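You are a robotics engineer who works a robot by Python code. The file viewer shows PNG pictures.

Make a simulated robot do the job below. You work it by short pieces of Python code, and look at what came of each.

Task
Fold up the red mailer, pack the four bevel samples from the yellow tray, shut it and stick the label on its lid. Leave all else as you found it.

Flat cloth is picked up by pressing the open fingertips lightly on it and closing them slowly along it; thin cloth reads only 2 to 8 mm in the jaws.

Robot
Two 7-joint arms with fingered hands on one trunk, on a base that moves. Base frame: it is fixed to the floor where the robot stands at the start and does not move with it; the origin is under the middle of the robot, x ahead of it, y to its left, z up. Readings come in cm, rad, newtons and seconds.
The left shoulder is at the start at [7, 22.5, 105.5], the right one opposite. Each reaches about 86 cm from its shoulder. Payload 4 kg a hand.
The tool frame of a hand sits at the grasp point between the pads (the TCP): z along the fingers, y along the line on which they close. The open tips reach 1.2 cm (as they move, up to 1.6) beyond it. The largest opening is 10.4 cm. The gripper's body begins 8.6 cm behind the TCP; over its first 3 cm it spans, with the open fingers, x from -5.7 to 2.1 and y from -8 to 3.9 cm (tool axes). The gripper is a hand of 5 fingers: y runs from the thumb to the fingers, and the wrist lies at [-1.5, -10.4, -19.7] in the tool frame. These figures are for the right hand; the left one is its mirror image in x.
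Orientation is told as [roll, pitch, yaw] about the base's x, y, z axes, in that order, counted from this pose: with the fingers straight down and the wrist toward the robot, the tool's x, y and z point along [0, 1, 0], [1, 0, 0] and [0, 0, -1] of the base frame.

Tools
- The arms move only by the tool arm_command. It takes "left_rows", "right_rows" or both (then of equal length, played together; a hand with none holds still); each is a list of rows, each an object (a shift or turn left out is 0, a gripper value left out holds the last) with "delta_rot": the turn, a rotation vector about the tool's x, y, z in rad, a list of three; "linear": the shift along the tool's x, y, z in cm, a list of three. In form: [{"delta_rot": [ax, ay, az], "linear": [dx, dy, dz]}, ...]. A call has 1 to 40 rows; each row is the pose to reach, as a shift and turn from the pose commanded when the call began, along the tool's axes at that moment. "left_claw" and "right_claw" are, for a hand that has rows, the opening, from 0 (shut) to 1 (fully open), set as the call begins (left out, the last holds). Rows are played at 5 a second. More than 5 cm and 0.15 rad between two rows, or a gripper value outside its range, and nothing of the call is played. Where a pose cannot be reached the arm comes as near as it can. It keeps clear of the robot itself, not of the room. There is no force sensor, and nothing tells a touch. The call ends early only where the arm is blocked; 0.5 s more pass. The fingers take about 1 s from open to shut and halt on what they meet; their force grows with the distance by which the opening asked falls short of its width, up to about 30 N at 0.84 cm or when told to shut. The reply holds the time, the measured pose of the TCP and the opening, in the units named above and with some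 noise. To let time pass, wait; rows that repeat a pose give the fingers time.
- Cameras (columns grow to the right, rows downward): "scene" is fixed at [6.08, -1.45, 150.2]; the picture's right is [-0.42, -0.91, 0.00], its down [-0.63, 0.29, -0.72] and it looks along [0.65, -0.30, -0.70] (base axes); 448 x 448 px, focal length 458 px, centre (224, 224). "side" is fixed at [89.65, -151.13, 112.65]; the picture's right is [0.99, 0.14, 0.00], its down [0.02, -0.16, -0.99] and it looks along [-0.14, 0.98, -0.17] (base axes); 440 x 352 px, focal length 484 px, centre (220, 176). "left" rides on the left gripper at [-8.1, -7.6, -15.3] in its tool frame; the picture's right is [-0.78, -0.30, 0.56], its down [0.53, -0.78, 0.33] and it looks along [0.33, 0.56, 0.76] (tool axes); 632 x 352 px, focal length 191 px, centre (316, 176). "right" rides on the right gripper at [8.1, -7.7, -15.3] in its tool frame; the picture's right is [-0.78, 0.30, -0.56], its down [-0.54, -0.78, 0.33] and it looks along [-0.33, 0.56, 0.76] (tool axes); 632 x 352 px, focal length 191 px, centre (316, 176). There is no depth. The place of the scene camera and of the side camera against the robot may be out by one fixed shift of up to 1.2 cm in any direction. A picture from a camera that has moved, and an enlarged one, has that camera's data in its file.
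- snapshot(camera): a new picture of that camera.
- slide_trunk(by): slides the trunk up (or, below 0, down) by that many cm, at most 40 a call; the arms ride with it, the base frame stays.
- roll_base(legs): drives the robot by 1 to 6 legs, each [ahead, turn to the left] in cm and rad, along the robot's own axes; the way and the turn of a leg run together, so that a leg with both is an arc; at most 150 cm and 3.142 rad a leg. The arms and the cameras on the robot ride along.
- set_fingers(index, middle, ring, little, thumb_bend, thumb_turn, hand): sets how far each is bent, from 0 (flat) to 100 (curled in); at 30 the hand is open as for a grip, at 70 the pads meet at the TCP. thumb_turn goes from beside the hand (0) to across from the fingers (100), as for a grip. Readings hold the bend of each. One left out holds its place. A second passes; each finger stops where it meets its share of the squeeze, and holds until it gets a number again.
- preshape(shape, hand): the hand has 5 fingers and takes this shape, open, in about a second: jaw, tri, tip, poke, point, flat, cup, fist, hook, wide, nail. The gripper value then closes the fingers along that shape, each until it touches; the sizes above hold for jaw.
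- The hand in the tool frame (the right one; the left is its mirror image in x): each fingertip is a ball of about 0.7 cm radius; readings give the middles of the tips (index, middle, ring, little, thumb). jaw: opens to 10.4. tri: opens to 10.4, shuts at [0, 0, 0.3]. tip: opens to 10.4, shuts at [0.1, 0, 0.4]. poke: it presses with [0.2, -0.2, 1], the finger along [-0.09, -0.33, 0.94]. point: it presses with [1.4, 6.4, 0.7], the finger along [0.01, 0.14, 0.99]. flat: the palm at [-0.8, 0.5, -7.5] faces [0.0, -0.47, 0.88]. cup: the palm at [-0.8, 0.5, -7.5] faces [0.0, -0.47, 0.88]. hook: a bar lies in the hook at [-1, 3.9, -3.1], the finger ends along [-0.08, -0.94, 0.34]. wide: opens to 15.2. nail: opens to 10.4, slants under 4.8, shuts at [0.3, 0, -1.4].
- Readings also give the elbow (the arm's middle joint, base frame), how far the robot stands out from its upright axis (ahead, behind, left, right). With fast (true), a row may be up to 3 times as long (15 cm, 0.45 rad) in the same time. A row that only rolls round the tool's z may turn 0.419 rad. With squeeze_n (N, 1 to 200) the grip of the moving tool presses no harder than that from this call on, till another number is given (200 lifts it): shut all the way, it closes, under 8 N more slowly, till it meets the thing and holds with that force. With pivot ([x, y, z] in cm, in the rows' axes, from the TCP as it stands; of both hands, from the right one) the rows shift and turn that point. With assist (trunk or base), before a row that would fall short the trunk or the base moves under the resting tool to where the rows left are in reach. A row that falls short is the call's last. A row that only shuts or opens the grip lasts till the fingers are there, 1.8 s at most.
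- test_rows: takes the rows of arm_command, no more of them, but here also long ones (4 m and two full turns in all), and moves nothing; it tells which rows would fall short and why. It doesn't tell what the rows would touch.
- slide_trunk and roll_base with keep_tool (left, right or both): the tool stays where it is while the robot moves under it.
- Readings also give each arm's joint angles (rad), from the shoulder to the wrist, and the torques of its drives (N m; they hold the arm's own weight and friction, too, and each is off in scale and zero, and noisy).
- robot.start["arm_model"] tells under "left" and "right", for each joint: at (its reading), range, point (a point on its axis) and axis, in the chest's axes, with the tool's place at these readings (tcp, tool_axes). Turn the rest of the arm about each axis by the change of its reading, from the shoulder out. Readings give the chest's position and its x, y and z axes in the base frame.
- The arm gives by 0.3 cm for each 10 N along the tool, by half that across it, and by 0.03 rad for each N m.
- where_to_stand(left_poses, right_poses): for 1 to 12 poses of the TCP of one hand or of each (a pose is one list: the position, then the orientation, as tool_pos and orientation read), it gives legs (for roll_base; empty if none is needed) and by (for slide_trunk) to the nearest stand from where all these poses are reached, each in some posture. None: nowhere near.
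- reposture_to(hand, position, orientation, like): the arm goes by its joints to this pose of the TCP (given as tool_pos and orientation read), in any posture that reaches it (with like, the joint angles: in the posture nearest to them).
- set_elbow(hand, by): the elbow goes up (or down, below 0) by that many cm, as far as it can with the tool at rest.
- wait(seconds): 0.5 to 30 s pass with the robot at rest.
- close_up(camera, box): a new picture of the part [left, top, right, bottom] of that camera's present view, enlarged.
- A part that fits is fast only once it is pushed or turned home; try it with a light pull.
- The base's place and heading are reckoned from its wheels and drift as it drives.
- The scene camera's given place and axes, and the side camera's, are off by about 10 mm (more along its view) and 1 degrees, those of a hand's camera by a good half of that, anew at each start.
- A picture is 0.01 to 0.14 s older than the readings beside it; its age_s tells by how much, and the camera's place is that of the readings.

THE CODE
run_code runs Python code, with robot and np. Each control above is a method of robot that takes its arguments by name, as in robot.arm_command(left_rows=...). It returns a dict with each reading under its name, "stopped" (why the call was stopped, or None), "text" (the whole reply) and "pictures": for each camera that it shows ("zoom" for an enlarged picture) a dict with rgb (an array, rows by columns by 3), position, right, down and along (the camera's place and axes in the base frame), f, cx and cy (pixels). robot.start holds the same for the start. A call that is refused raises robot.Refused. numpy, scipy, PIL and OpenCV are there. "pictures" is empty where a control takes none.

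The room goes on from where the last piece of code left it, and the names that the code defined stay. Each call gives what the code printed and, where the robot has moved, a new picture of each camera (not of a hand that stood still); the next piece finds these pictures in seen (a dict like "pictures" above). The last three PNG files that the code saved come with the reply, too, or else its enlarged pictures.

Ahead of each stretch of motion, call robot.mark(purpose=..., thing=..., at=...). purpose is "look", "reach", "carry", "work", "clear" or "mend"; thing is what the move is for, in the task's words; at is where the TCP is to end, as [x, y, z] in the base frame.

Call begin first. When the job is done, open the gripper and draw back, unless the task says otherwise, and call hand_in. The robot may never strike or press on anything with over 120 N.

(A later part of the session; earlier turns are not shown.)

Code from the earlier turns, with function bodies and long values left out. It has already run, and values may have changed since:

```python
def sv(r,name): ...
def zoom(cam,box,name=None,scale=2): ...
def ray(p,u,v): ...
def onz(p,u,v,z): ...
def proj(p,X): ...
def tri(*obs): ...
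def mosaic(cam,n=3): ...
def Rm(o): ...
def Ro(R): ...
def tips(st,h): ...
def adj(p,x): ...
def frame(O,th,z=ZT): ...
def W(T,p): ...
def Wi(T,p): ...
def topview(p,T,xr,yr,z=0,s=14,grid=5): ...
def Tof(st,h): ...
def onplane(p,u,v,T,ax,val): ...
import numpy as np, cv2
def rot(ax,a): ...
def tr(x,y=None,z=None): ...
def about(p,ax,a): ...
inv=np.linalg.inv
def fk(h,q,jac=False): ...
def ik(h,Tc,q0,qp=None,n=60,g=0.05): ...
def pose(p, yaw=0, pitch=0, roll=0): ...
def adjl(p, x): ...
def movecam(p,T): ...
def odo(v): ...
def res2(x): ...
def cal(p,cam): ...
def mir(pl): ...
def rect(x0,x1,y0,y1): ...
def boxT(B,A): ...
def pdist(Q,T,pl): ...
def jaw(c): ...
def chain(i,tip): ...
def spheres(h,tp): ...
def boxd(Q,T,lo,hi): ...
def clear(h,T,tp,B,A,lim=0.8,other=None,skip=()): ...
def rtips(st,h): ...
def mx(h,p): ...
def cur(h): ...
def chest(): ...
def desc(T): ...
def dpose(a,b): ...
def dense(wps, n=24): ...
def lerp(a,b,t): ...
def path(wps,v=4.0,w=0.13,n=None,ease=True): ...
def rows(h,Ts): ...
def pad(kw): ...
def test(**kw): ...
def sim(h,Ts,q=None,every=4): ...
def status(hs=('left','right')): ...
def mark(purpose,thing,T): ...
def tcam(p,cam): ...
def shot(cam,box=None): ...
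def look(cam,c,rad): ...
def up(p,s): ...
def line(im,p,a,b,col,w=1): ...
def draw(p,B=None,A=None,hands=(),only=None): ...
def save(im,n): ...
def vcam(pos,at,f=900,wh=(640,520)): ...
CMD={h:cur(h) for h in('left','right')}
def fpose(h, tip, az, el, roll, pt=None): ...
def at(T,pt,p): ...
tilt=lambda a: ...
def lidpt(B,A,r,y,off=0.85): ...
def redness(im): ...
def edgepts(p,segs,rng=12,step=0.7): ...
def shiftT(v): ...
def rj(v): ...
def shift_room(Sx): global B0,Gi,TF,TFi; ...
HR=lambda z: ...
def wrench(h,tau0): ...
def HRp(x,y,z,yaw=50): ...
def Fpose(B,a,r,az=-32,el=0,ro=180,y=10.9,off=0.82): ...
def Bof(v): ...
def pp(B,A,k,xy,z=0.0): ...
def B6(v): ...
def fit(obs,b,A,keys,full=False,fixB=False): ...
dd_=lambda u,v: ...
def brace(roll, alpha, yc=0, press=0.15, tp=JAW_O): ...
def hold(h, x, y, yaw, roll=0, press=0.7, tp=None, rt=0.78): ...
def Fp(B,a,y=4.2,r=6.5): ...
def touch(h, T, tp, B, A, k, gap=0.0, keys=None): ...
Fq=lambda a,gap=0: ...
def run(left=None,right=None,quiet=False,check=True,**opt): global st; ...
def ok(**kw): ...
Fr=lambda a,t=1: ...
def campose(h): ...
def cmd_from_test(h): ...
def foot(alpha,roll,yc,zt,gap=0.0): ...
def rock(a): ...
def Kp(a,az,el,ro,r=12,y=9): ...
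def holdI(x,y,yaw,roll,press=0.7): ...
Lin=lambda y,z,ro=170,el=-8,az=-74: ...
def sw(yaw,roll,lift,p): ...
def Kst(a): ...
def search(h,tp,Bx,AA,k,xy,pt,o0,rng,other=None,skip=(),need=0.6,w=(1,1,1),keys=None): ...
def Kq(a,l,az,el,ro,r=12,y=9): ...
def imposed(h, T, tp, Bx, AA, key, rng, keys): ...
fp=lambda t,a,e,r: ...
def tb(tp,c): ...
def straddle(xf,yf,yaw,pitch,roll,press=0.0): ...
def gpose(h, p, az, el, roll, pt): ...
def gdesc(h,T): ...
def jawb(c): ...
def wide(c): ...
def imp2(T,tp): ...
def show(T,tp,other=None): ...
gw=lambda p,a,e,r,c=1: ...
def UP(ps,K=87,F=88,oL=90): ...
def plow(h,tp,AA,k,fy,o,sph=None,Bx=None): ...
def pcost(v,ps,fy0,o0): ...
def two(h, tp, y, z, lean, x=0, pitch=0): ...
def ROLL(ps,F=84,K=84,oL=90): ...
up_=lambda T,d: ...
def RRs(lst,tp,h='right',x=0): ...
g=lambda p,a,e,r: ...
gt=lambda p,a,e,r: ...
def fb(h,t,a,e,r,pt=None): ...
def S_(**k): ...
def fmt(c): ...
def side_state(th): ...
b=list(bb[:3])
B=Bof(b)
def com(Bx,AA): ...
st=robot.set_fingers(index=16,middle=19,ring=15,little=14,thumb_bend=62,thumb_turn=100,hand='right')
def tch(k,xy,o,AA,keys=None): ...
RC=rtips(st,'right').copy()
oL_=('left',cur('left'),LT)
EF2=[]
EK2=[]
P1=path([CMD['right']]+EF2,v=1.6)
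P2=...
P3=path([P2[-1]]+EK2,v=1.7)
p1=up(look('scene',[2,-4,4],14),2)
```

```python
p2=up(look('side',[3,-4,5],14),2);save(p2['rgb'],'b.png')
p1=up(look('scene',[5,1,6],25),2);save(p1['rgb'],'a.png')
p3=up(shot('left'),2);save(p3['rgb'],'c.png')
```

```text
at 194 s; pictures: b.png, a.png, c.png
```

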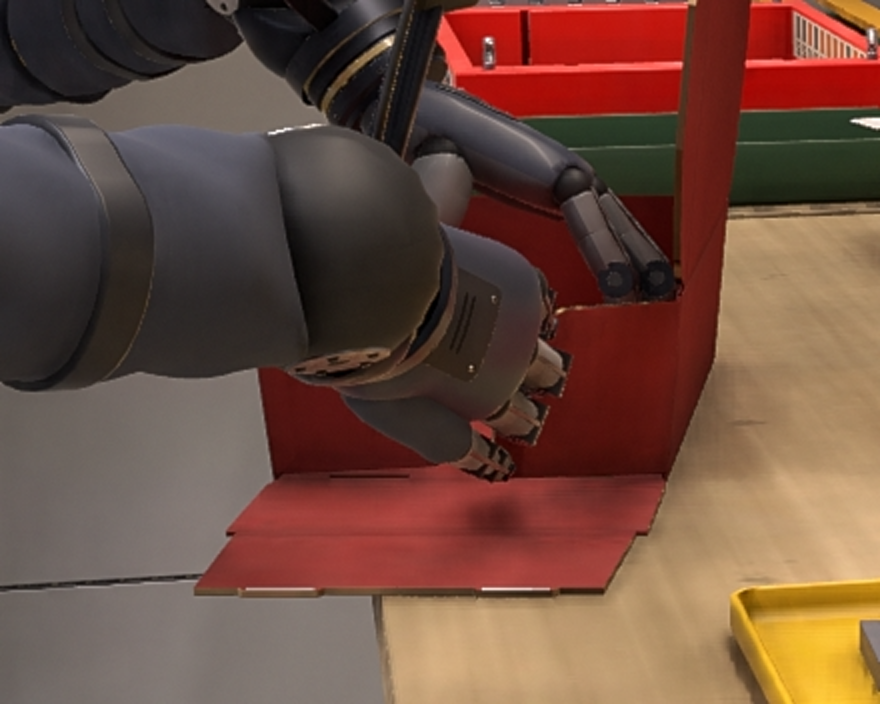

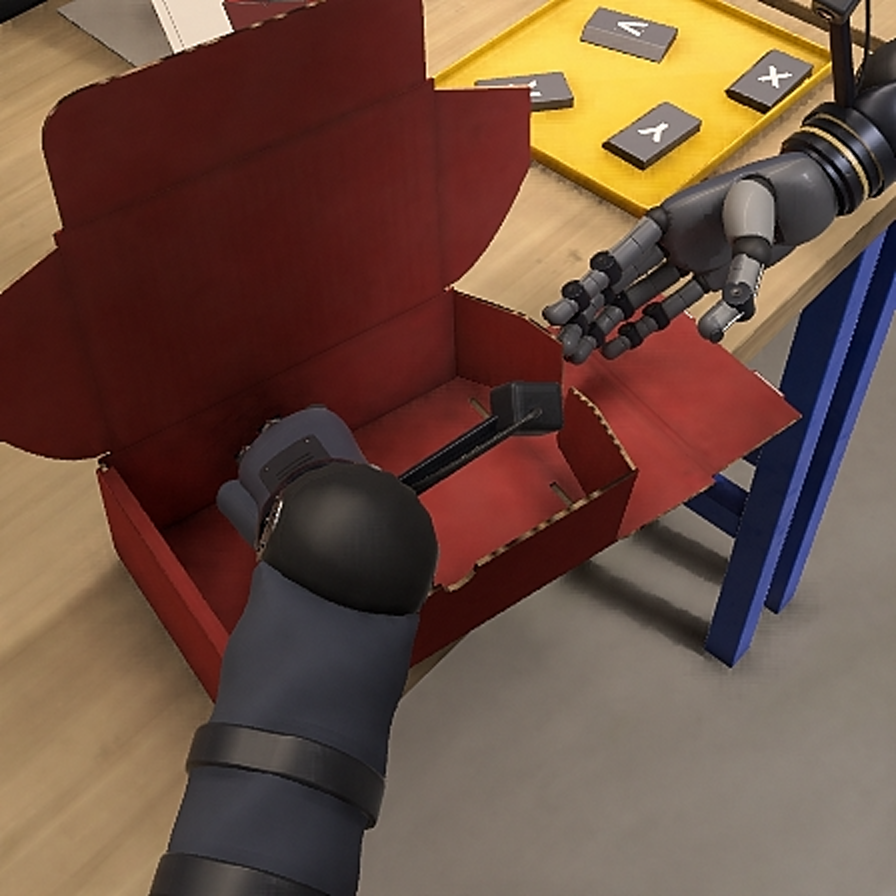

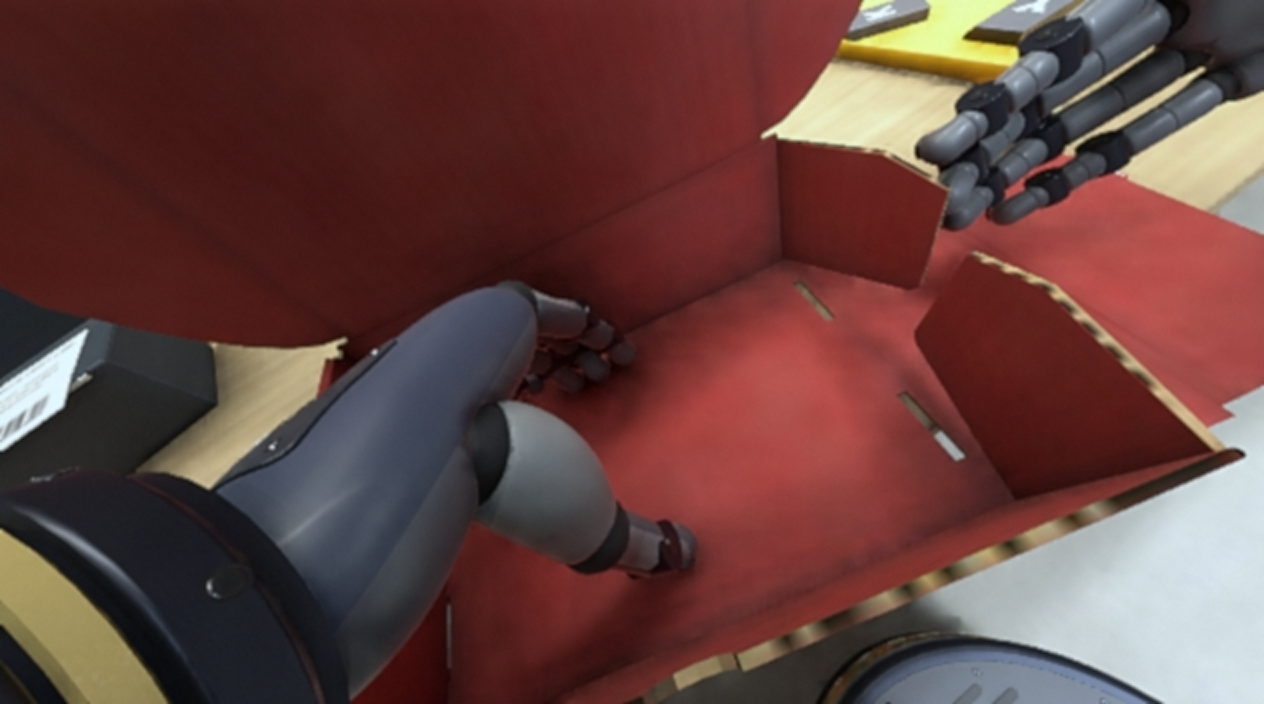

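```python
obs=[(p1,'oL',(7.8,19.7),(96,470)),(p1,'lid',(30.2,11),(55,233)),(p1,'iR',(-7.08,-27.62),(802,416)),(p1,'dR',(27.3,-17.62),(528,89)),(p1,'F',(-15.25,-11.85),(635,469)),(p1,'K',(15.3,-11.85),(454,289)),(p1,'eFR',(-13.4,-19.03),(573,389)),(p1,'oR',(-7.8,-19.7),(715,484)),
(p2,'oR',(-7.8,-19.7),(226,533)),(p2,'oR',(7.8,-19.7),(649,534)),(p2,'iR',(-7.08,-27.62),(194,593)),(p2,'iR',(7.08,-27.62),(604,592)),(p2,'base',(7.75,-12.05),(667,476)),
(p3,'K',(15.3,-11.85),(776,137)),(p3,'F',(-15.25,-11.85),(1235,455)),(p3,'eFR',(-13.4,-19.03),(975,254)),(p3,'eKR',(13.4,-19.03),(948,188))]
bb,AA=fit(obs,b,S_(eFR=82),['F','K','lid','eFR','eKR'])
b=list(bb[:3]);B=Bof(b);A0=dict(AA)
LT=rtips(st,'left').copy();oL_=('left',cur('left'),LT);print(W(inv(B)@cur('left'),mx('left',LT)).round(2));print(W(inv(B)@cur('right'),RC).round(2))
EK2=[]
for ph,o in[(72,(82,-22,104)),(95,(78,-22,104)),(122,(72,-23,106)),(145,(66,-25,108))]:
    AA=S_(eKR=ph);T=tch('eKR',(12.4,-17.3),o,AA);EK2.append(T);print('K',ph,W(inv(B)@T,RC)[[1,4]].round(1).tolist(),fmt(clear('right',T,RC,B,AA,1.5,other=oL_)))
P3=path([CMD['right']]+EK2,v=1.7)
for c in P3:print(W(inv(B)@c,RC)[[1,4]].round(1).tolist(),fmt(clear('right',c,RC,B,S_(eKR=160),1.5,other=oL_)))
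```

```text
b [  6.56   5.88 -12.77   0.     0.     0.  ] {'F': 83.4, 'K': 86.0, 'lid': -3.0, 'eFL': 90.0, 'eKL': 90.0, 'oL': 90.0, 'sL': 88.0, 'iL': 92.0, 'eKR': 57.3, 'eFR': 77.1} res mm [1.6, -0.4, -0.8, 1.1, -0.6, 0.9, 0.4, -2.8, 2.5, 0.8, 0.9, -0.3, 1.4, -0.9, 0.4, -1.0, 0.5, -0.4, -0.6, -0.6, 0.5, -0.5, -0.2, 0.0, -0.5, 2.3, -1.4, 0.1, -1.5, 0.3, -1.1, 0.4, 0.2, 0.1]
[[ 4.9  -0.86  2.  ]
 [ 5.06  0.85  1.42]
 [ 5.06  2.47  1.25]
 [ 5.2   4.4   2.2 ]
 [-4.74  0.1   1.21]]
[[  3.29 -15.87   7.18]
 [  2.04 -15.95   5.37]
 [  2.38 -17.07   3.74]
 [  2.13 -19.71   2.73]
 [ -4.7  -20.28  10.39]]
K 72 [[2.9, -14.4, 5.1], [-3.8, -18.7, 10.2]] {'eKR': ('middle2', -0.0)}
K 95 [[2.3, -12.3, 5.1], [-4.6, -16.1, 10.2]] {'eKR': ('index2', -0.0)}
K 122 [[2.6, -10.1, 5.1], [-4.6, -13.0, 10.5]] {'eKR': ('index2', -0.0)}
K 145 [[3.5, -8.3, 5.1], [-3.8, -10.3, 10.8]] {'eKR': ('index2', -0.0)}
[[2.6, -15.4, 5.2], [-4.1, -19.7, 10.2]] {}
[[2.8, -14.2, 5.1], [-3.9, -18.5, 10.2]] {}
[[2.5, -13.0, 5.1], [-4.4, -17.0, 10.2]] {}
[[2.3, -11.8, 5.1], [-4.7, -15.5, 10.2]] {}
[[2.4, -10.7, 5.1], [-4.7, -13.9, 10.4]] {}
[[2.7, -9.6, 5.1], [-4.5, -12.4, 10.5]] {}
[[3.1, -8.8, 5.1], [-4.1, -11.1, 10.7]] {}
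[[3.5, -8.3, 5.1], [-3.8, -10.3, 10.8]] {'eKR': ('index2', 1.15)}
at 194 s; pictures: none, as the robot has not moved
```

```python
c=W(B,[2,-15.5,5])
print(fmt(clear('right',cur('right'),RC,B,A0,1.5)));print(W(inv(boxT(B,A0)['eKR'])@cur('right'),RC).round(2))
p3=up(look('right',c,5),2);save(draw(p3,B,A0,only=['eKR','eFR']),'a.png')
p3=up(look('scene',c,5),2);save(draw(p3,B,A0,only=['eKR','eFR']),'b.png')
p3=up(look('left',c,5),2);save(draw(p3,B,A0,only=['eKR','eFR']),'c.png')
```

```text
{'eKR': ('middle2', -0.58)}
[[ 14.41 -18.1   -0.77]
 [ 12.52 -19.09  -0.23]
 [ 10.92 -19.31  -1.42]
 [  9.89 -20.88  -3.54]
 [ 17.06 -27.37  -0.06]]
at 194 s; pictures: a.png, b.png, c.png
```

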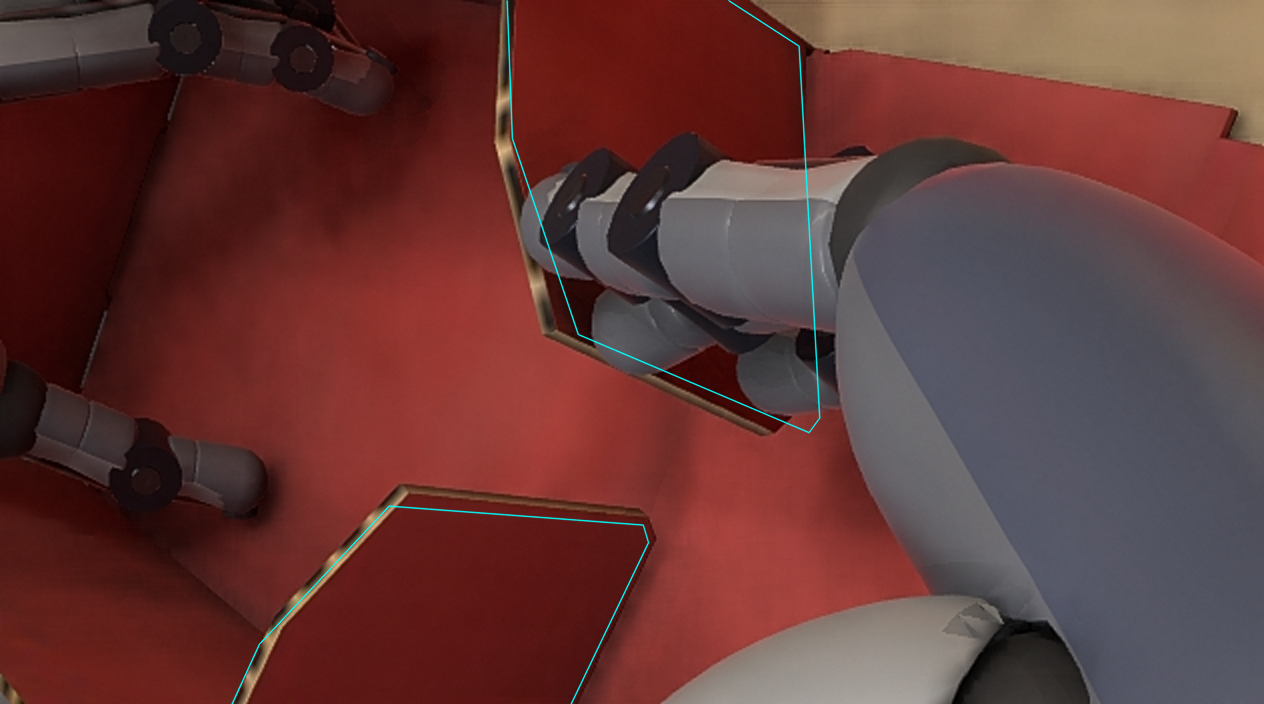

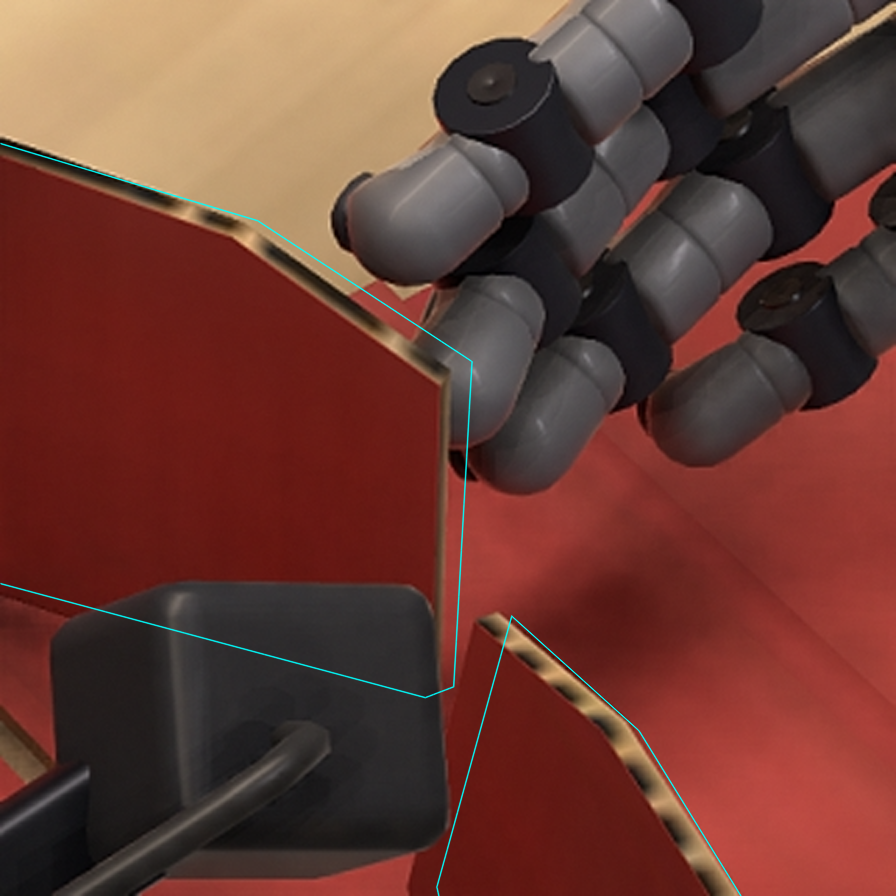

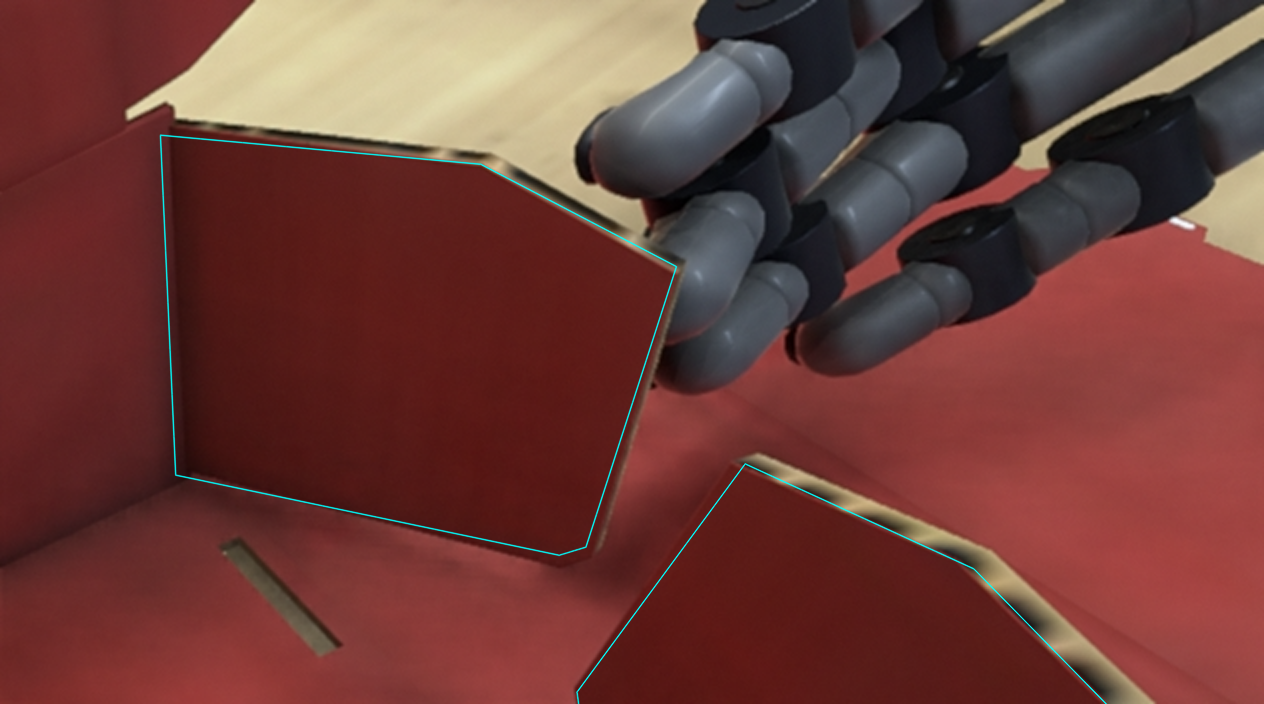

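```python
P3=path([CMD['right'],up_(EK2[0],[0.1,-1.4,0])]+EK2,v=1.6)
mark('work','back-right ear of the red mailer',P3[-1])
run(right=P3)
p1=up(look('scene',[4,-4,4],14),2);save(draw(p1,B,S_(eKR=143),only=['eFR','eKR','F','K','base']),'a.png')
def side_state(th):return S_(oR=th,eFR=max(79,min(90,th+40)),eKR=max(77,min(90,th+40)))
SW=[]
for th,xy,o in[(0,(-4.8,-19.4),(56,12,40)),(12,(-4.8,-19.4),(57,13,38)),(30,(-4.4,-19.8),(62,14,32)),(55,(-3.6,-21.0),(72,15,22)),(75,(-2.4,-23.0),(82,14,10)),(90,(-1.0,-25.0),(90,12,0))]:
    AA=side_state(th);T=tch('oR',xy,o,AA,keys=['oR','sR','iR']);SW.append(T);print(th,W(inv(B)@T,RC)[[0,1,4]].round(1).tolist(),fmt(clear('right',T,RC,B,AA,1.0,other=oL_)),W(T,[-1.5,-10.4,-19.7]).round(0))
```

```text
t 196.5
right ([2.07, -3.52, 10.15], [5.0, -29.9, 84.7]) err [-0.03 -0.11  0.15] [ 0.2 -0.1  0.1] open 8.39 [12.0, 19.0, 16.0, 13.0, 43.0, 100.0] 
   q [0.323, 0.962, -0.845, 2.175, 1.166, -0.396, 1.62] tau [9.58, 6.71, 5.97, 5.37, 0.34, 1.13, -0.12] elb [-24. -49.  17.] 
   tips [[9.68, -3.69, 7.0], [8.26, -3.1, 5.26], [7.66, -4.25, 3.63], [6.05, -6.41, 2.76], [0.62, -3.4, 10.97]]
0 [[-6.1, -19.6, -1.1], [-4.8, -19.5, -2.8], [-12.2, -21.4, -8.4]] {'oR': ('index2', 0.36), 'sR': ('index2', 0.24), 'iR': ('index1', 0.02), 'table': ('ring2', 0.37)} [-21. -31.  -7.]
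12 [[-6.2, -19.9, 0.9], [-4.8, -19.8, -0.8], [-12.0, -21.8, -6.6]] {'oR': ('index2', 0.03), 'sR': ('index2', 0.0), 'iR': ('index2', 0.03), 'table': ('ring2', 0.4)} [-20. -32.  -5.]
30 [[-5.9, -20.0, 3.7], [-4.4, -19.8, 2.2], [-10.8, -22.5, -4.2]] {'oR': ('index2', 0.47), 'sR': ('index2', 0.12), 'iR': ('index2', -0.0), 'table': ('little2', 0.35)} [-18. -33.  -3.]
55 [[-5.3, -18.5, 7.9], [-3.5, -18.3, 6.6], [-8.4, -22.0, -0.5]] {'sR': ('middle2', 0.7), 'iR': ('index2', 0.0)} [-13. -34.   1.]
75 [[-4.2, -16.1, 11.3], [-2.3, -15.6, 10.4], [-5.3, -20.3, 2.7]] {'iR': ('middle2', 0.0)} [ -8. -34.   6.]
90 [[-2.8, -13.4, 13.6], [-0.8, -12.9, 12.9], [-2.0, -18.1, 5.2]] {'iR': ('middle2', -0.0)} [ -3. -32.   9.]
at 197 s; pictures: scene, right, side, a.png
```

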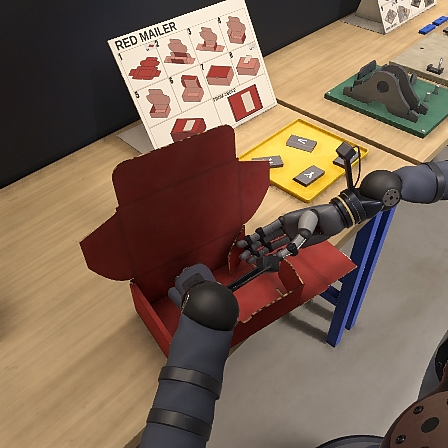

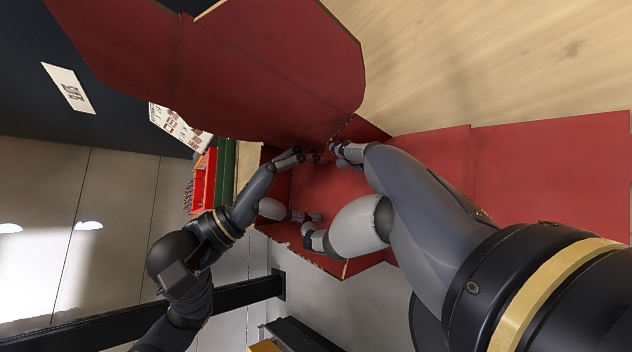

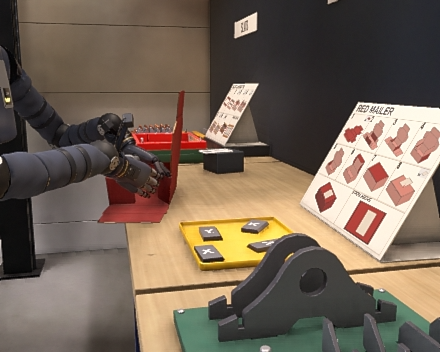

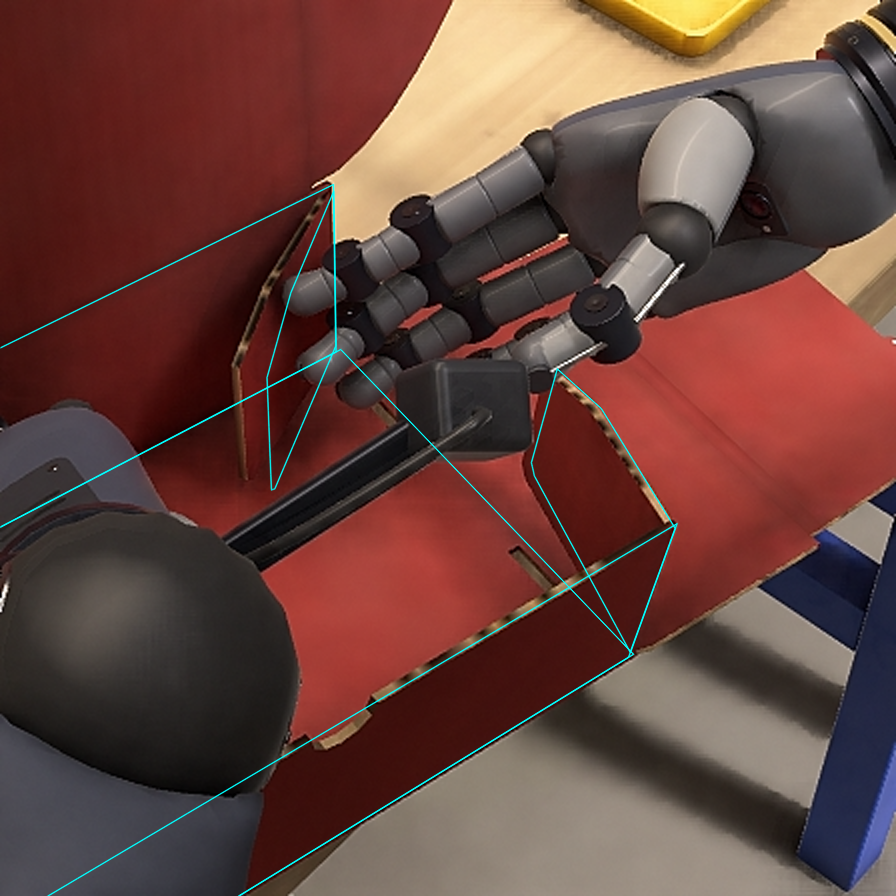

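```python
A0.update(eKR=78,eFR=79,K=84.5,lid=0);RC[0]=[0.78,7.84,-0.69];RC[4]=[0,-1.8,0.25]
SW=[]
for th,xy,o in[(0,(-5.3,-20.2),(54,16,28)),(12,(-5.3,-20.2),(55,16,27)),(30,(-5.0,-20.4),(58,16,24)),(55,(-4.0,-21.2),(69,15,17)),(75,(-2.4,-23.0),(81,14,8)),(88,(-0.6,-25.0),(90,12,0))]:
    AA=side_state(th);T=tch('oR',xy,o,AA,keys=['oR','sR','iR']);SW.append(T);print(th,W(inv(B)@T,RC)[[0,1,4]].round(1).tolist(),fmt(clear('right',T,RC,B,AA,1.2,other=oL_)))
wp=[CMD['right'],up_(EK2[1],[-0.2,-0.6,0.2]),fb('right',[2.2,-16.2,5.6],82,-21,100),fb('right',[-3,-20,6.4],74,-12,78),fb('right',[-10.5,-21.5,4.6],62,2,50),fb('right',[-11.6,-21.3,-0.8],55,13,32),up_(SW[0],[-3.2,-0.5,-1.3]),up_(SW[0],[0,0,-0.8])]
P1=path(wp,v=3.0)
for c in P1:print(W(inv(B)@c,RC)[[1,4]].round(1).tolist(),fmt(clear('right',c,RC,B,A0,1.2,other=oL_)))
P2=path([P1[-1]]+SW,v=1.6)
for c in P2:print(W(inv(B)@c,RC)[[1,4]].round(1).tolist(),fmt(clear('right',c,RC,B,side_state(100),1.2,other=oL_,skip=('oR','sR','iR'))))
print(len(P1),len(P2),ok(right=P1),ok(right=P1+P2));sim('right',P1+P2)
```

```text
0 [[-6.9, -20.1, -0.9], [-5.3, -20.3, -2.3], [-11.6, -21.9, -9.2]] {'oR': ('index2', 0.23), 'sR': ('index2', 0.17), 'iR': ('middle0', -0.0), 'table': ('ring2', 1.11)}
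12 [[-6.9, -20.3, 1.0], [-5.3, -20.6, -0.3], [-11.5, -22.3, -7.3]] {'oR': ('index2', 0.2), 'sR': ('index2', 0.0), 'iR': ('index2', 0.0), 'table': ('ring2', 1.13)}
30 [[-6.7, -20.1, 3.8], [-4.9, -20.3, 2.5], [-10.8, -22.5, -4.7]] {'oR': ('index2', 0.6), 'sR': ('index2', 0.2), 'iR': ('index2', -0.0)}
55 [[-5.8, -18.4, 7.8], [-3.9, -18.5, 6.7], [-8.6, -22.0, -0.8]] {'sR': ('middle2', 0.9), 'iR': ('index2', 0.0)}
75 [[-4.3, -15.9, 11.2], [-2.3, -15.7, 10.4], [-5.2, -20.3, 2.5]] {'iR': ('middle2', 0.0)}
88 [[-2.5, -13.8, 13.5], [-0.4, -13.3, 12.9], [-1.7, -18.5, 5.0]] {'iR': ('middle2', 0.0)}
[[3.0, -9.1, 5.1], [-4.2, -11.6, 10.8]] {'eKR': ('middle1', -0.76)}
[[2.5, -10.9, 5.2], [-4.7, -14.1, 10.7]] {'eKR': ('middle1', -0.82)}
[[2.1, -13.2, 5.3], [-4.9, -17.1, 10.5]] {'eKR': ('middle2', -0.76)}
[[2.2, -15.7, 5.5], [-4.8, -20.0, 10.3]] {}
[[1.1, -17.5, 5.7], [-6.1, -22.2, 9.7]] {}
[[-0.5, -18.7, 6.0], [-8.2, -23.5, 8.9]] {}
[[-2.1, -19.7, 6.2], [-10.2, -24.3, 8.1]] {}
[[-3.8, -20.4, 6.2], [-12.2, -24.8, 7.1]] {}
[[-5.8, -20.9, 6.1], [-14.3, -25.1, 5.9]] {}
[[-7.8, -21.2, 5.8], [-16.4, -25.1, 4.5]] {}
[[-9.5, -21.5, 5.3], [-18.0, -25.1, 3.0]] {}
[[-10.4, -21.6, 4.6], [-18.8, -24.8, 1.2]] {}
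[[-10.7, -21.6, 3.5], [-18.8, -24.3, -0.8]] {}
[[-11.1, -21.5, 2.0], [-18.8, -23.8, -3.2]] {}
[[-11.4, -21.4, 0.0], [-18.6, -23.4, -6.0]] {}
[[-11.0, -21.4, -2.1], [-17.7, -23.1, -8.7]] {}
[[-9.0, -20.9, -3.5], [-15.4, -22.5, -10.4]] {}
[[-6.6, -20.5, -3.5], [-13.0, -22.1, -10.4]] {}
[[-5.3, -20.3, -3.1], [-11.6, -21.9, -10.0]] {'oR': ('index2', 1.01), 'sR': ('index2', 0.97), 'iR': ('middle0', 0.8), 'table': ('ring2', 1.11)}
[[-5.3, -20.3, -2.3], [-11.6, -21.9, -9.2]] {'table': ('ring2', 1.11)}
[[-5.2, -20.5, -1.0], [-11.6, -22.2, -8.0]] {'table': ('ring2', 1.12)}
[[-5.2, -20.6, 0.6], [-11.4, -22.4, -6.5]] {'table': ('ring2', 1.16)}
[[-5.0, -20.4, 2.1], [-11.0, -22.5, -5.0]] {}
[[-4.7, -20.0, 3.7], [-10.4, -22.4, -3.6]] {}
[[-4.4, -19.3, 5.1], [-9.7, -22.3, -2.3]] {}
[[-4.0, -18.6, 6.5], [-8.8, -22.0, -1.0]] {}
[[-3.5, -17.8, 7.7], [-7.8, -21.7, 0.1]] {}
[[-3.0, -16.9, 8.9], [-6.8, -21.1, 1.2]] {}
[[-2.5, -16.0, 9.9], [-5.7, -20.5, 2.1]] {}
[[-1.9, -15.2, 10.9], [-4.6, -19.9, 3.1]] {}
[[-1.3, -14.4, 11.8], [-3.4, -19.4, 3.9]] {}
[[-0.8, -13.7, 12.5], [-2.3, -18.9, 4.6]] {}
[[-0.4, -13.3, 12.9], [-1.7, -18.5, 5.0]] {}
19 14 ok ok
0 [ 0.4   1.03 -0.94  2.15  1.44 -0.34  1.37] 0.0 elb [-23. -50.  19.] wr [ -5. -25.  15.]
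4 [ 0.1   1.18 -0.58  2.01  2.34 -0.71  0.18] 0.0 elb [-28. -53.  22.] wr [ -3. -36.  14.]
8 [-0.73  1.11 -0.05  2.2   2.58 -0.53 -0.74] 0.0 elb [-40. -53.  23.] wr [-16. -36.  10.]
12 [-0.91  0.58  0.03  2.11  2.42 -0.72 -1.38] 0.0 elb [-52. -41.  17.] wr [-26. -34.   3.]
16 [-0.69  0.23  0.02  1.68  2.41 -1.02 -1.9 ] 0.0 elb [-51. -31.   9.] wr [-26. -31.  -9.]
20 [-0.63  0.28  0.02  1.75  2.4  -0.93 -1.81] 0.0 elb [-49. -32.   9.] wr [-22. -31.  -7.]
24 [-0.6   0.44  0.01  1.93  2.33 -0.86 -1.68] 0.0 elb [-47. -37.  10.] wr [-18. -33.  -0.]
28 [-0.36  0.61 -0.07  1.96  2.26 -0.9  -1.56] 0.0 elb [-39. -42.   9.] wr [ -9. -34.   5.]
32 [-0.09  0.66 -0.18  1.9   2.2  -0.99 -1.52] 0.0 elb [-32. -43.   9.] wr [ -2. -33.   9.]
at 197 s; pictures: scene, side
```

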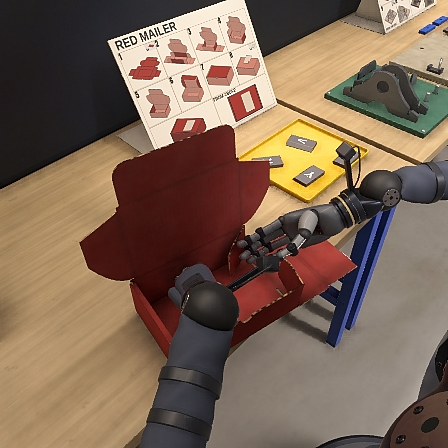

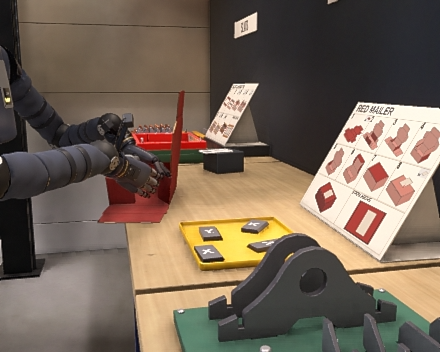

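```python
def rp(beta,y,z,pt,x=0.0,yaw=90):
    T=pose([0,0,0],yaw,beta,0);return B@tr(np.array([x,y,z])-T[:3,:3]@pt)@T
print(desc(inv(B)@SW[-1]))
TH=RC[4]
seq=[rp(55,-18,5.2,TH,-1),rp(45,-13.1,4.4,TH,-1),rp(27,-12.95,4.3,TH,-1),rp(8,-12.95,2.8,TH,-1)]
P3=path([P2[-1]]+seq,v=2)
print(ok(right=P1[::2]+P2[::2]+P3));sim('right',P1+P2+P3,every=6)
for T in seq:print(W(inv(B)@T,RC)[[0,1,2,4]].round(1).tolist(),fmt(clear('right',T,RC,B,S_(oR=90,eFR=90,eKR=90,sR=85,iR=60),1.5,other=oL_,skip=('iR','sR'))))
mark('reach','right side wall of the red mailer',P1[-1])
run(right=P1)
p1=up(look('scene',[3,-8,4],16),2);save(draw(p1,B,A0,only=['eFR','eKR','F','K','base','oR','iR']),'a.png')
p2=up(look('side',[0,-12,0],14),2);save(draw(p2,B,A0,only=['oR','iR']),'b.png')
```

```text
([-1.7, -17.72, 6.64], [90.0, 55.0, 0.0])
ok
0 [ 0.4   1.03 -0.94  2.15  1.44 -0.34  1.37] 0.0 elb [-23. -50.  19.] wr [ -5. -25.  15.]
6 [-0.33  1.24 -0.31  2.12  2.54 -0.57 -0.32] 0.0 elb [-33. -54.  24.] wr [-10. -37.  13.]
12 [-0.91  0.58  0.03  2.11  2.42 -0.72 -1.38] 0.0 elb [-52. -41.  17.] wr [-26. -34.   3.]
18 [-0.6   0.25  0.01  1.67  2.4  -0.96 -1.84] 0.0 elb [-48. -32.   8.] wr [-22. -31.  -9.]
24 [-0.6   0.44  0.01  1.93  2.33 -0.86 -1.68] 0.0 elb [-47. -37.  10.] wr [-18. -33.  -0.]
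30 [-0.2   0.65 -0.14  1.93  2.22 -0.95 -1.53] 0.0 elb [-35. -43.   9.] wr [ -5. -33.   8.]
36 [ 0.11  0.68 -0.43  1.95  1.91 -0.81 -1.24] 0.0 elb [-27. -43.  10.] wr [ -0. -27.  12.]
42 [ 0.58  0.7  -0.84  2.05  1.19 -1.1  -0.37] 0.0 elb [-16. -43.  14.] wr [  2. -18.  21.]
[[-1.8, -13.2, 13.6], [0.3, -12.8, 13.1], [2.0, -13.3, 13.9], [-1.0, -18.0, 5.2]] {}
[[-1.8, -6.9, 11.9], [0.3, -6.6, 11.3], [2.0, -7.0, 12.2], [-1.0, -13.1, 4.4]] {'eFR': ('thumb2', 0.35), 'eKR': ('thumb2', 1.33), 'oR': ('thumb2', 0.15)}
[[-1.8, -4.8, 9.5], [0.3, -4.6, 8.8], [2.0, -4.7, 9.8], [-1.0, -13.0, 4.3]] {'eFR': ('thumb2', 0.2), 'eKR': ('thumb2', 1.24), 'oR': ('thumb2', 0.0)}
[[-1.8, -3.5, 5.1], [0.3, -3.6, 4.4], [2.0, -3.4, 5.3], [-1.0, -13.0, 2.8]] {'eFR': ('thumb2', 0.2), 'eKR': ('thumb2', 1.12), 'oR': ('thumb2', 0.0)}
t 200.9
right ([-8.64, -12.99, -8.33], [10.4, 51.4, 46.4]) err [-0.01 -0.06  0.13] [ 0.1 -0.1  0.1] open 9.21 [8.0, 19.0, 15.0, 13.0, 40.0, 100.0] 
   q [-0.597, 0.194, 0.066, 1.663, 2.32, -1.016, -1.792] tau [-1.0, 2.86, 1.26, 7.29, 1.01, -0.74, -0.1] elb [-48. -30.   8.] 
   tips [[-4.25, -13.03, -0.39], [-3.07, -12.78, -2.73], [-2.06, -14.57, -3.02], [-2.24, -17.25, -3.92], [-9.58, -12.97, -9.72]]
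at 201 s; pictures: scene, right, side, a.png, b.png
```

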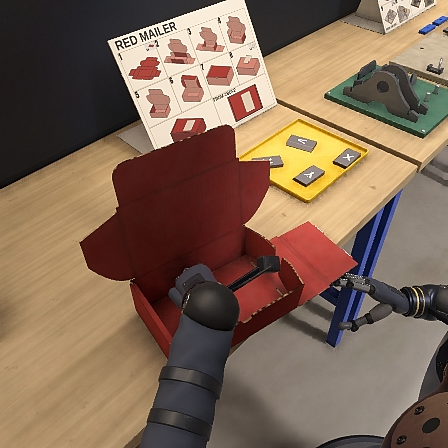

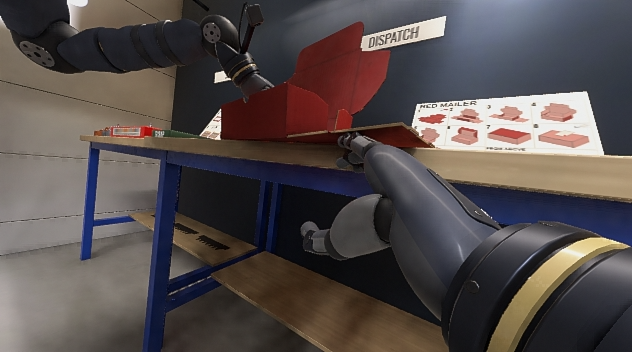

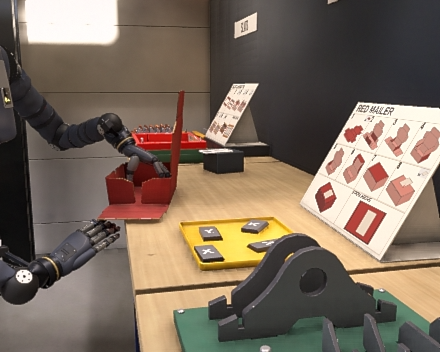

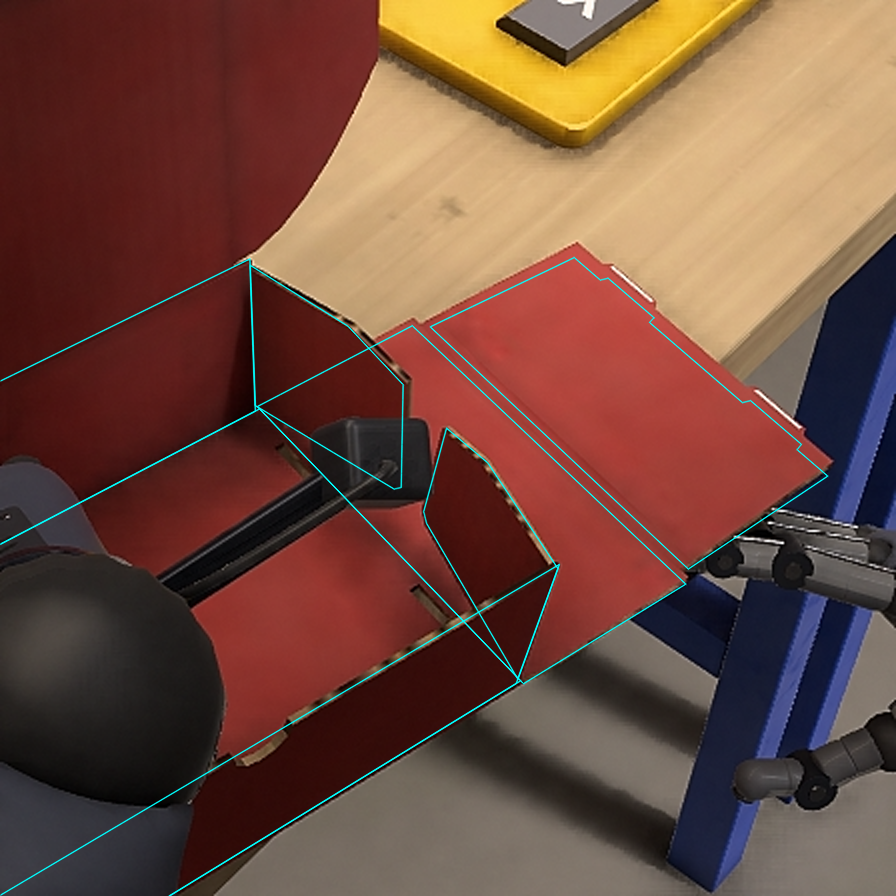

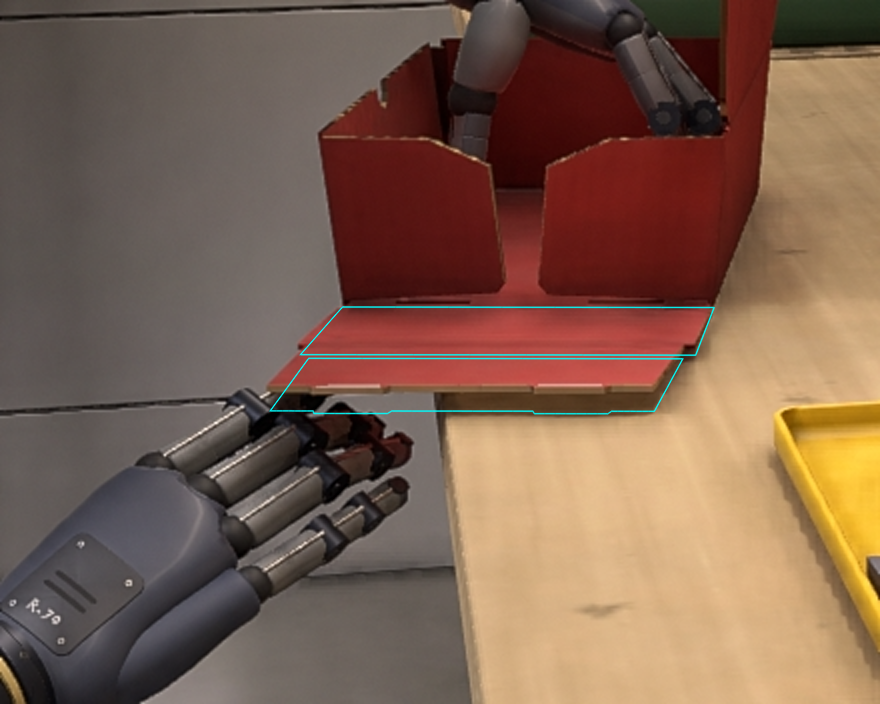

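```python
mark('work','right side wall of the red mailer',P2[6])
run(right=P2[:7])
AA=side_state(57)
p1=up(look('scene',[4,-6,5],16),2);save(draw(p1,B,AA,only=['eFR','eKR','F','K','base','oR','iR']),'a.png')
p3=up(shot('left'),2);save(draw(p3,B,AA,only=['eFR','eKR','F','K','base','oR','iR']),'c.png')
```

```text
t 202.9
right ([-6.18, -13.48, 0.51], [34.7, 55.1, 30.3]) err [-0.06 -0.2  -0.07] [ 0.1 -0.2  0. ] open 9.63 [5.0, 19.0, 15.0, 13.0, 41.0, 100.0] 
   q [-0.555, 0.431, 0.049, 1.951, 2.241, -0.923, -1.592] tau [1.53, 4.62, 2.35, 7.59, 1.28, -0.47, -0.12] elb [-46. -37.   9.] 
   tips [[-2.75, -12.14, 9.3], [-1.55, -11.5, 6.6], [-0.19, -13.07, 6.68], [0.26, -15.81, 6.15], [-6.9, -13.77, -0.9]]
at 203 s; pictures: scene, right, side, a.png, c.png
```

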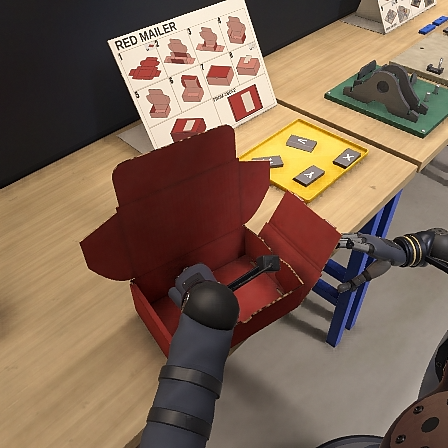

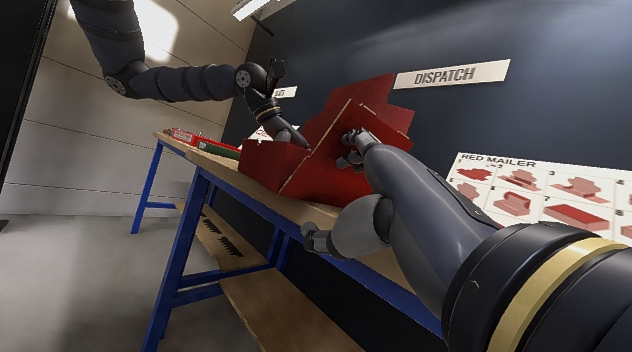

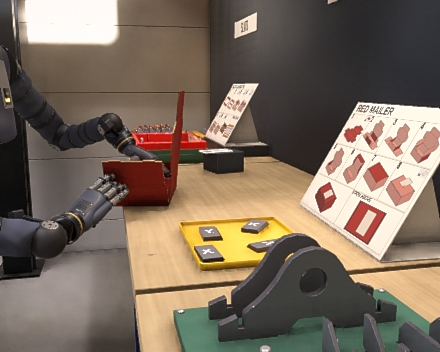

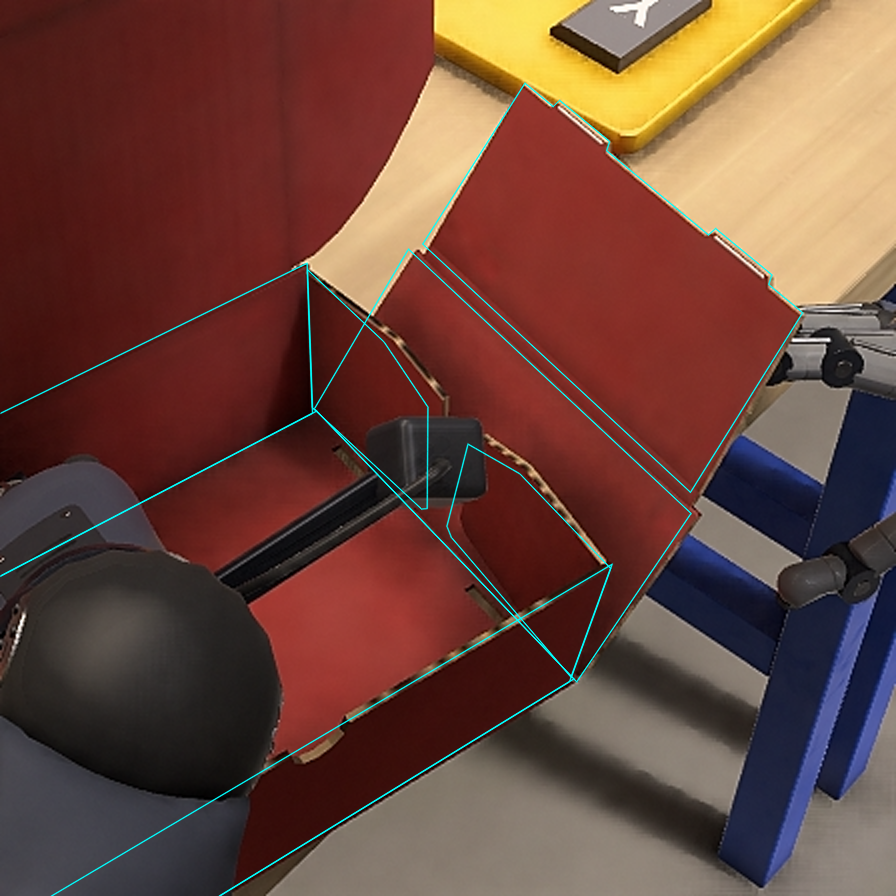

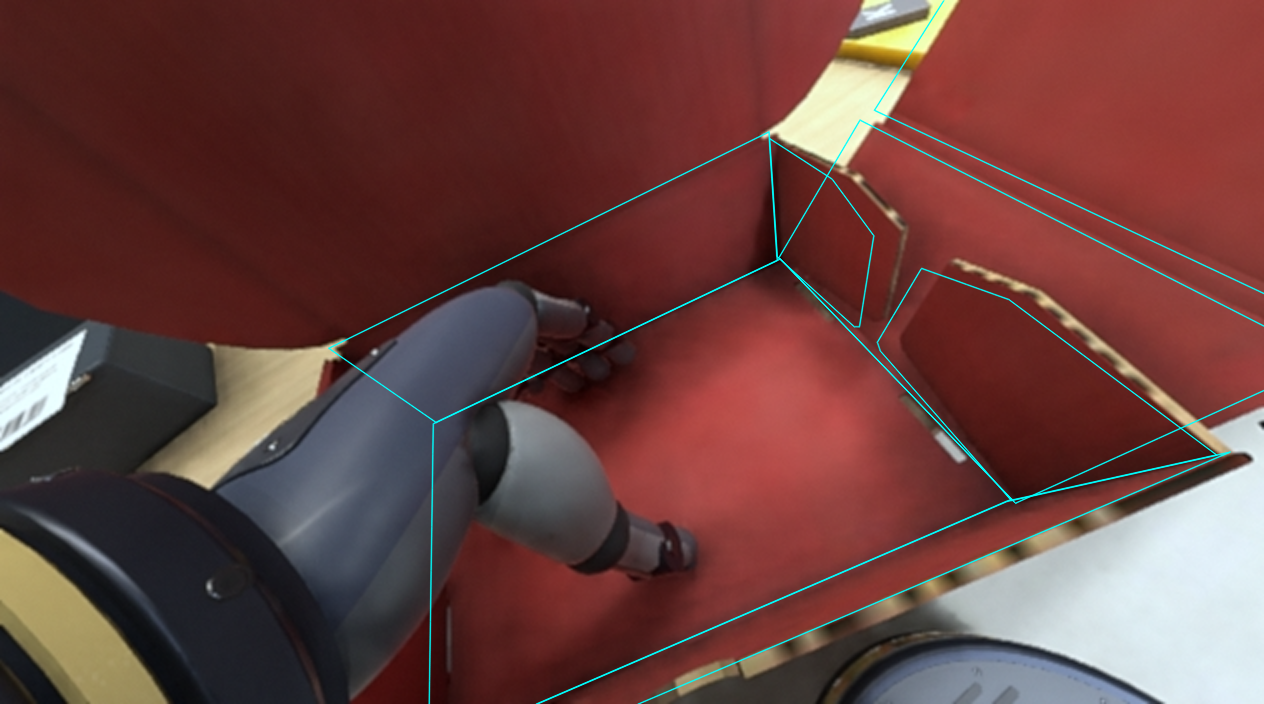

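```python
RC=rtips(st,'right').copy();print(RC.round(2));MT=RC[1]
seq=[rp(54,-11.6,13.1,MT,0.0),rp(50,-9.2,12.6,MT,0.3),rp(45,-7.0,11.3,MT,0.3)]
P=P2[7:]+path([P2[-1]]+seq,v=1.1)
for c in P[-8:]:print(W(inv(B)@c,RC)[[0,1,4]].round(1).tolist(),fmt(clear('right',c,RC,B,S_(oR=90,eFR=90,eKR=90,sR=60,iR=20),1.5,other=oL_,skip=('iR','sR'))))
mark('work','right inner wall of the red mailer',P[-1])
run(right=P)
RT=rtips(st,'right').copy();print(W(inv(B)@cur('right'),RT).round(2))
AA=S_(oR=91,eFR=95,eKR=95,sR=40,iR=18)
p1=up(look('scene',[4,-4,7],16),2);save(draw(p1,B,AA,only=['F','K','base','oR','iR']),'a.png')
p3=up(shot('left'),2);save(draw(p3,B,AA,only=['F','K','base','oR','iR']),'c.png')
```

```text
[[ 0.33  9.26 -2.23]
 [-1.15  7.82 -0.02]
 [-3.    8.02 -0.94]
 [-4.83  6.9  -2.79]
 [ 0.06 -1.59  0.25]]
[[-2.0, -14.2, 15.5], [-0.5, -13.3, 13.1], [-1.8, -18.4, 5.2]] {}
[[-1.8, -13.8, 15.6], [-0.4, -12.8, 13.1], [-1.6, -18.0, 5.3]] {}
[[-1.6, -12.9, 15.6], [-0.1, -11.9, 13.1], [-1.3, -17.2, 5.3]] {}
[[-1.3, -11.8, 15.5], [0.1, -10.9, 13.0], [-1.1, -16.3, 5.3]] {}
[[-1.2, -10.5, 15.2], [0.3, -9.7, 12.7], [-0.9, -15.4, 5.3]] {}
[[-1.2, -9.2, 14.9], [0.3, -8.5, 12.3], [-0.9, -14.5, 5.1]] {}
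[[-1.1, -8.1, 14.3], [0.3, -7.5, 11.7], [-0.9, -13.8, 4.7]] {'eFR': ('thumb2', 1.06), 'oR': ('thumb2', 0.86)}
[[-1.2, -7.5, 13.9], [0.3, -7.0, 11.3], [-0.9, -13.5, 4.5]] {'eFR': ('thumb2', 0.71), 'eKR': ('thumb2', 1.49), 'oR': ('thumb2', 0.51)}
t 206.2
right ([2.93, -6.22, 5.85], [77.8, 45.3, -0.5]) err [-0.04 -0.08  0.09] [ 0.2 -0.4  0.2] open 9.87 [4.0, 19.0, 15.0, 13.0, 39.0, 100.0] 
   q [0.066, 0.613, -0.33, 1.943, 1.854, -0.901, -1.227] tau [7.91, 6.43, 4.21, 6.12, 0.84, 0.51, -0.03] elb [-28. -41.   8.] 
   tips [[3.52, -1.35, 14.06], [5.27, -0.96, 11.3], [6.9, -2.01, 12.23], [8.23, -4.46, 12.74], [2.71, -7.2, 4.44]]
[[ -1.37  -7.73  14.06]
 [  0.26  -6.96  11.3 ]
 [  2.07  -7.62  12.23]
 [  3.91  -9.72  12.74]
 [ -0.87 -13.61   4.44]]
at 206 s; pictures: scene, right, side, a.png, c.png
```

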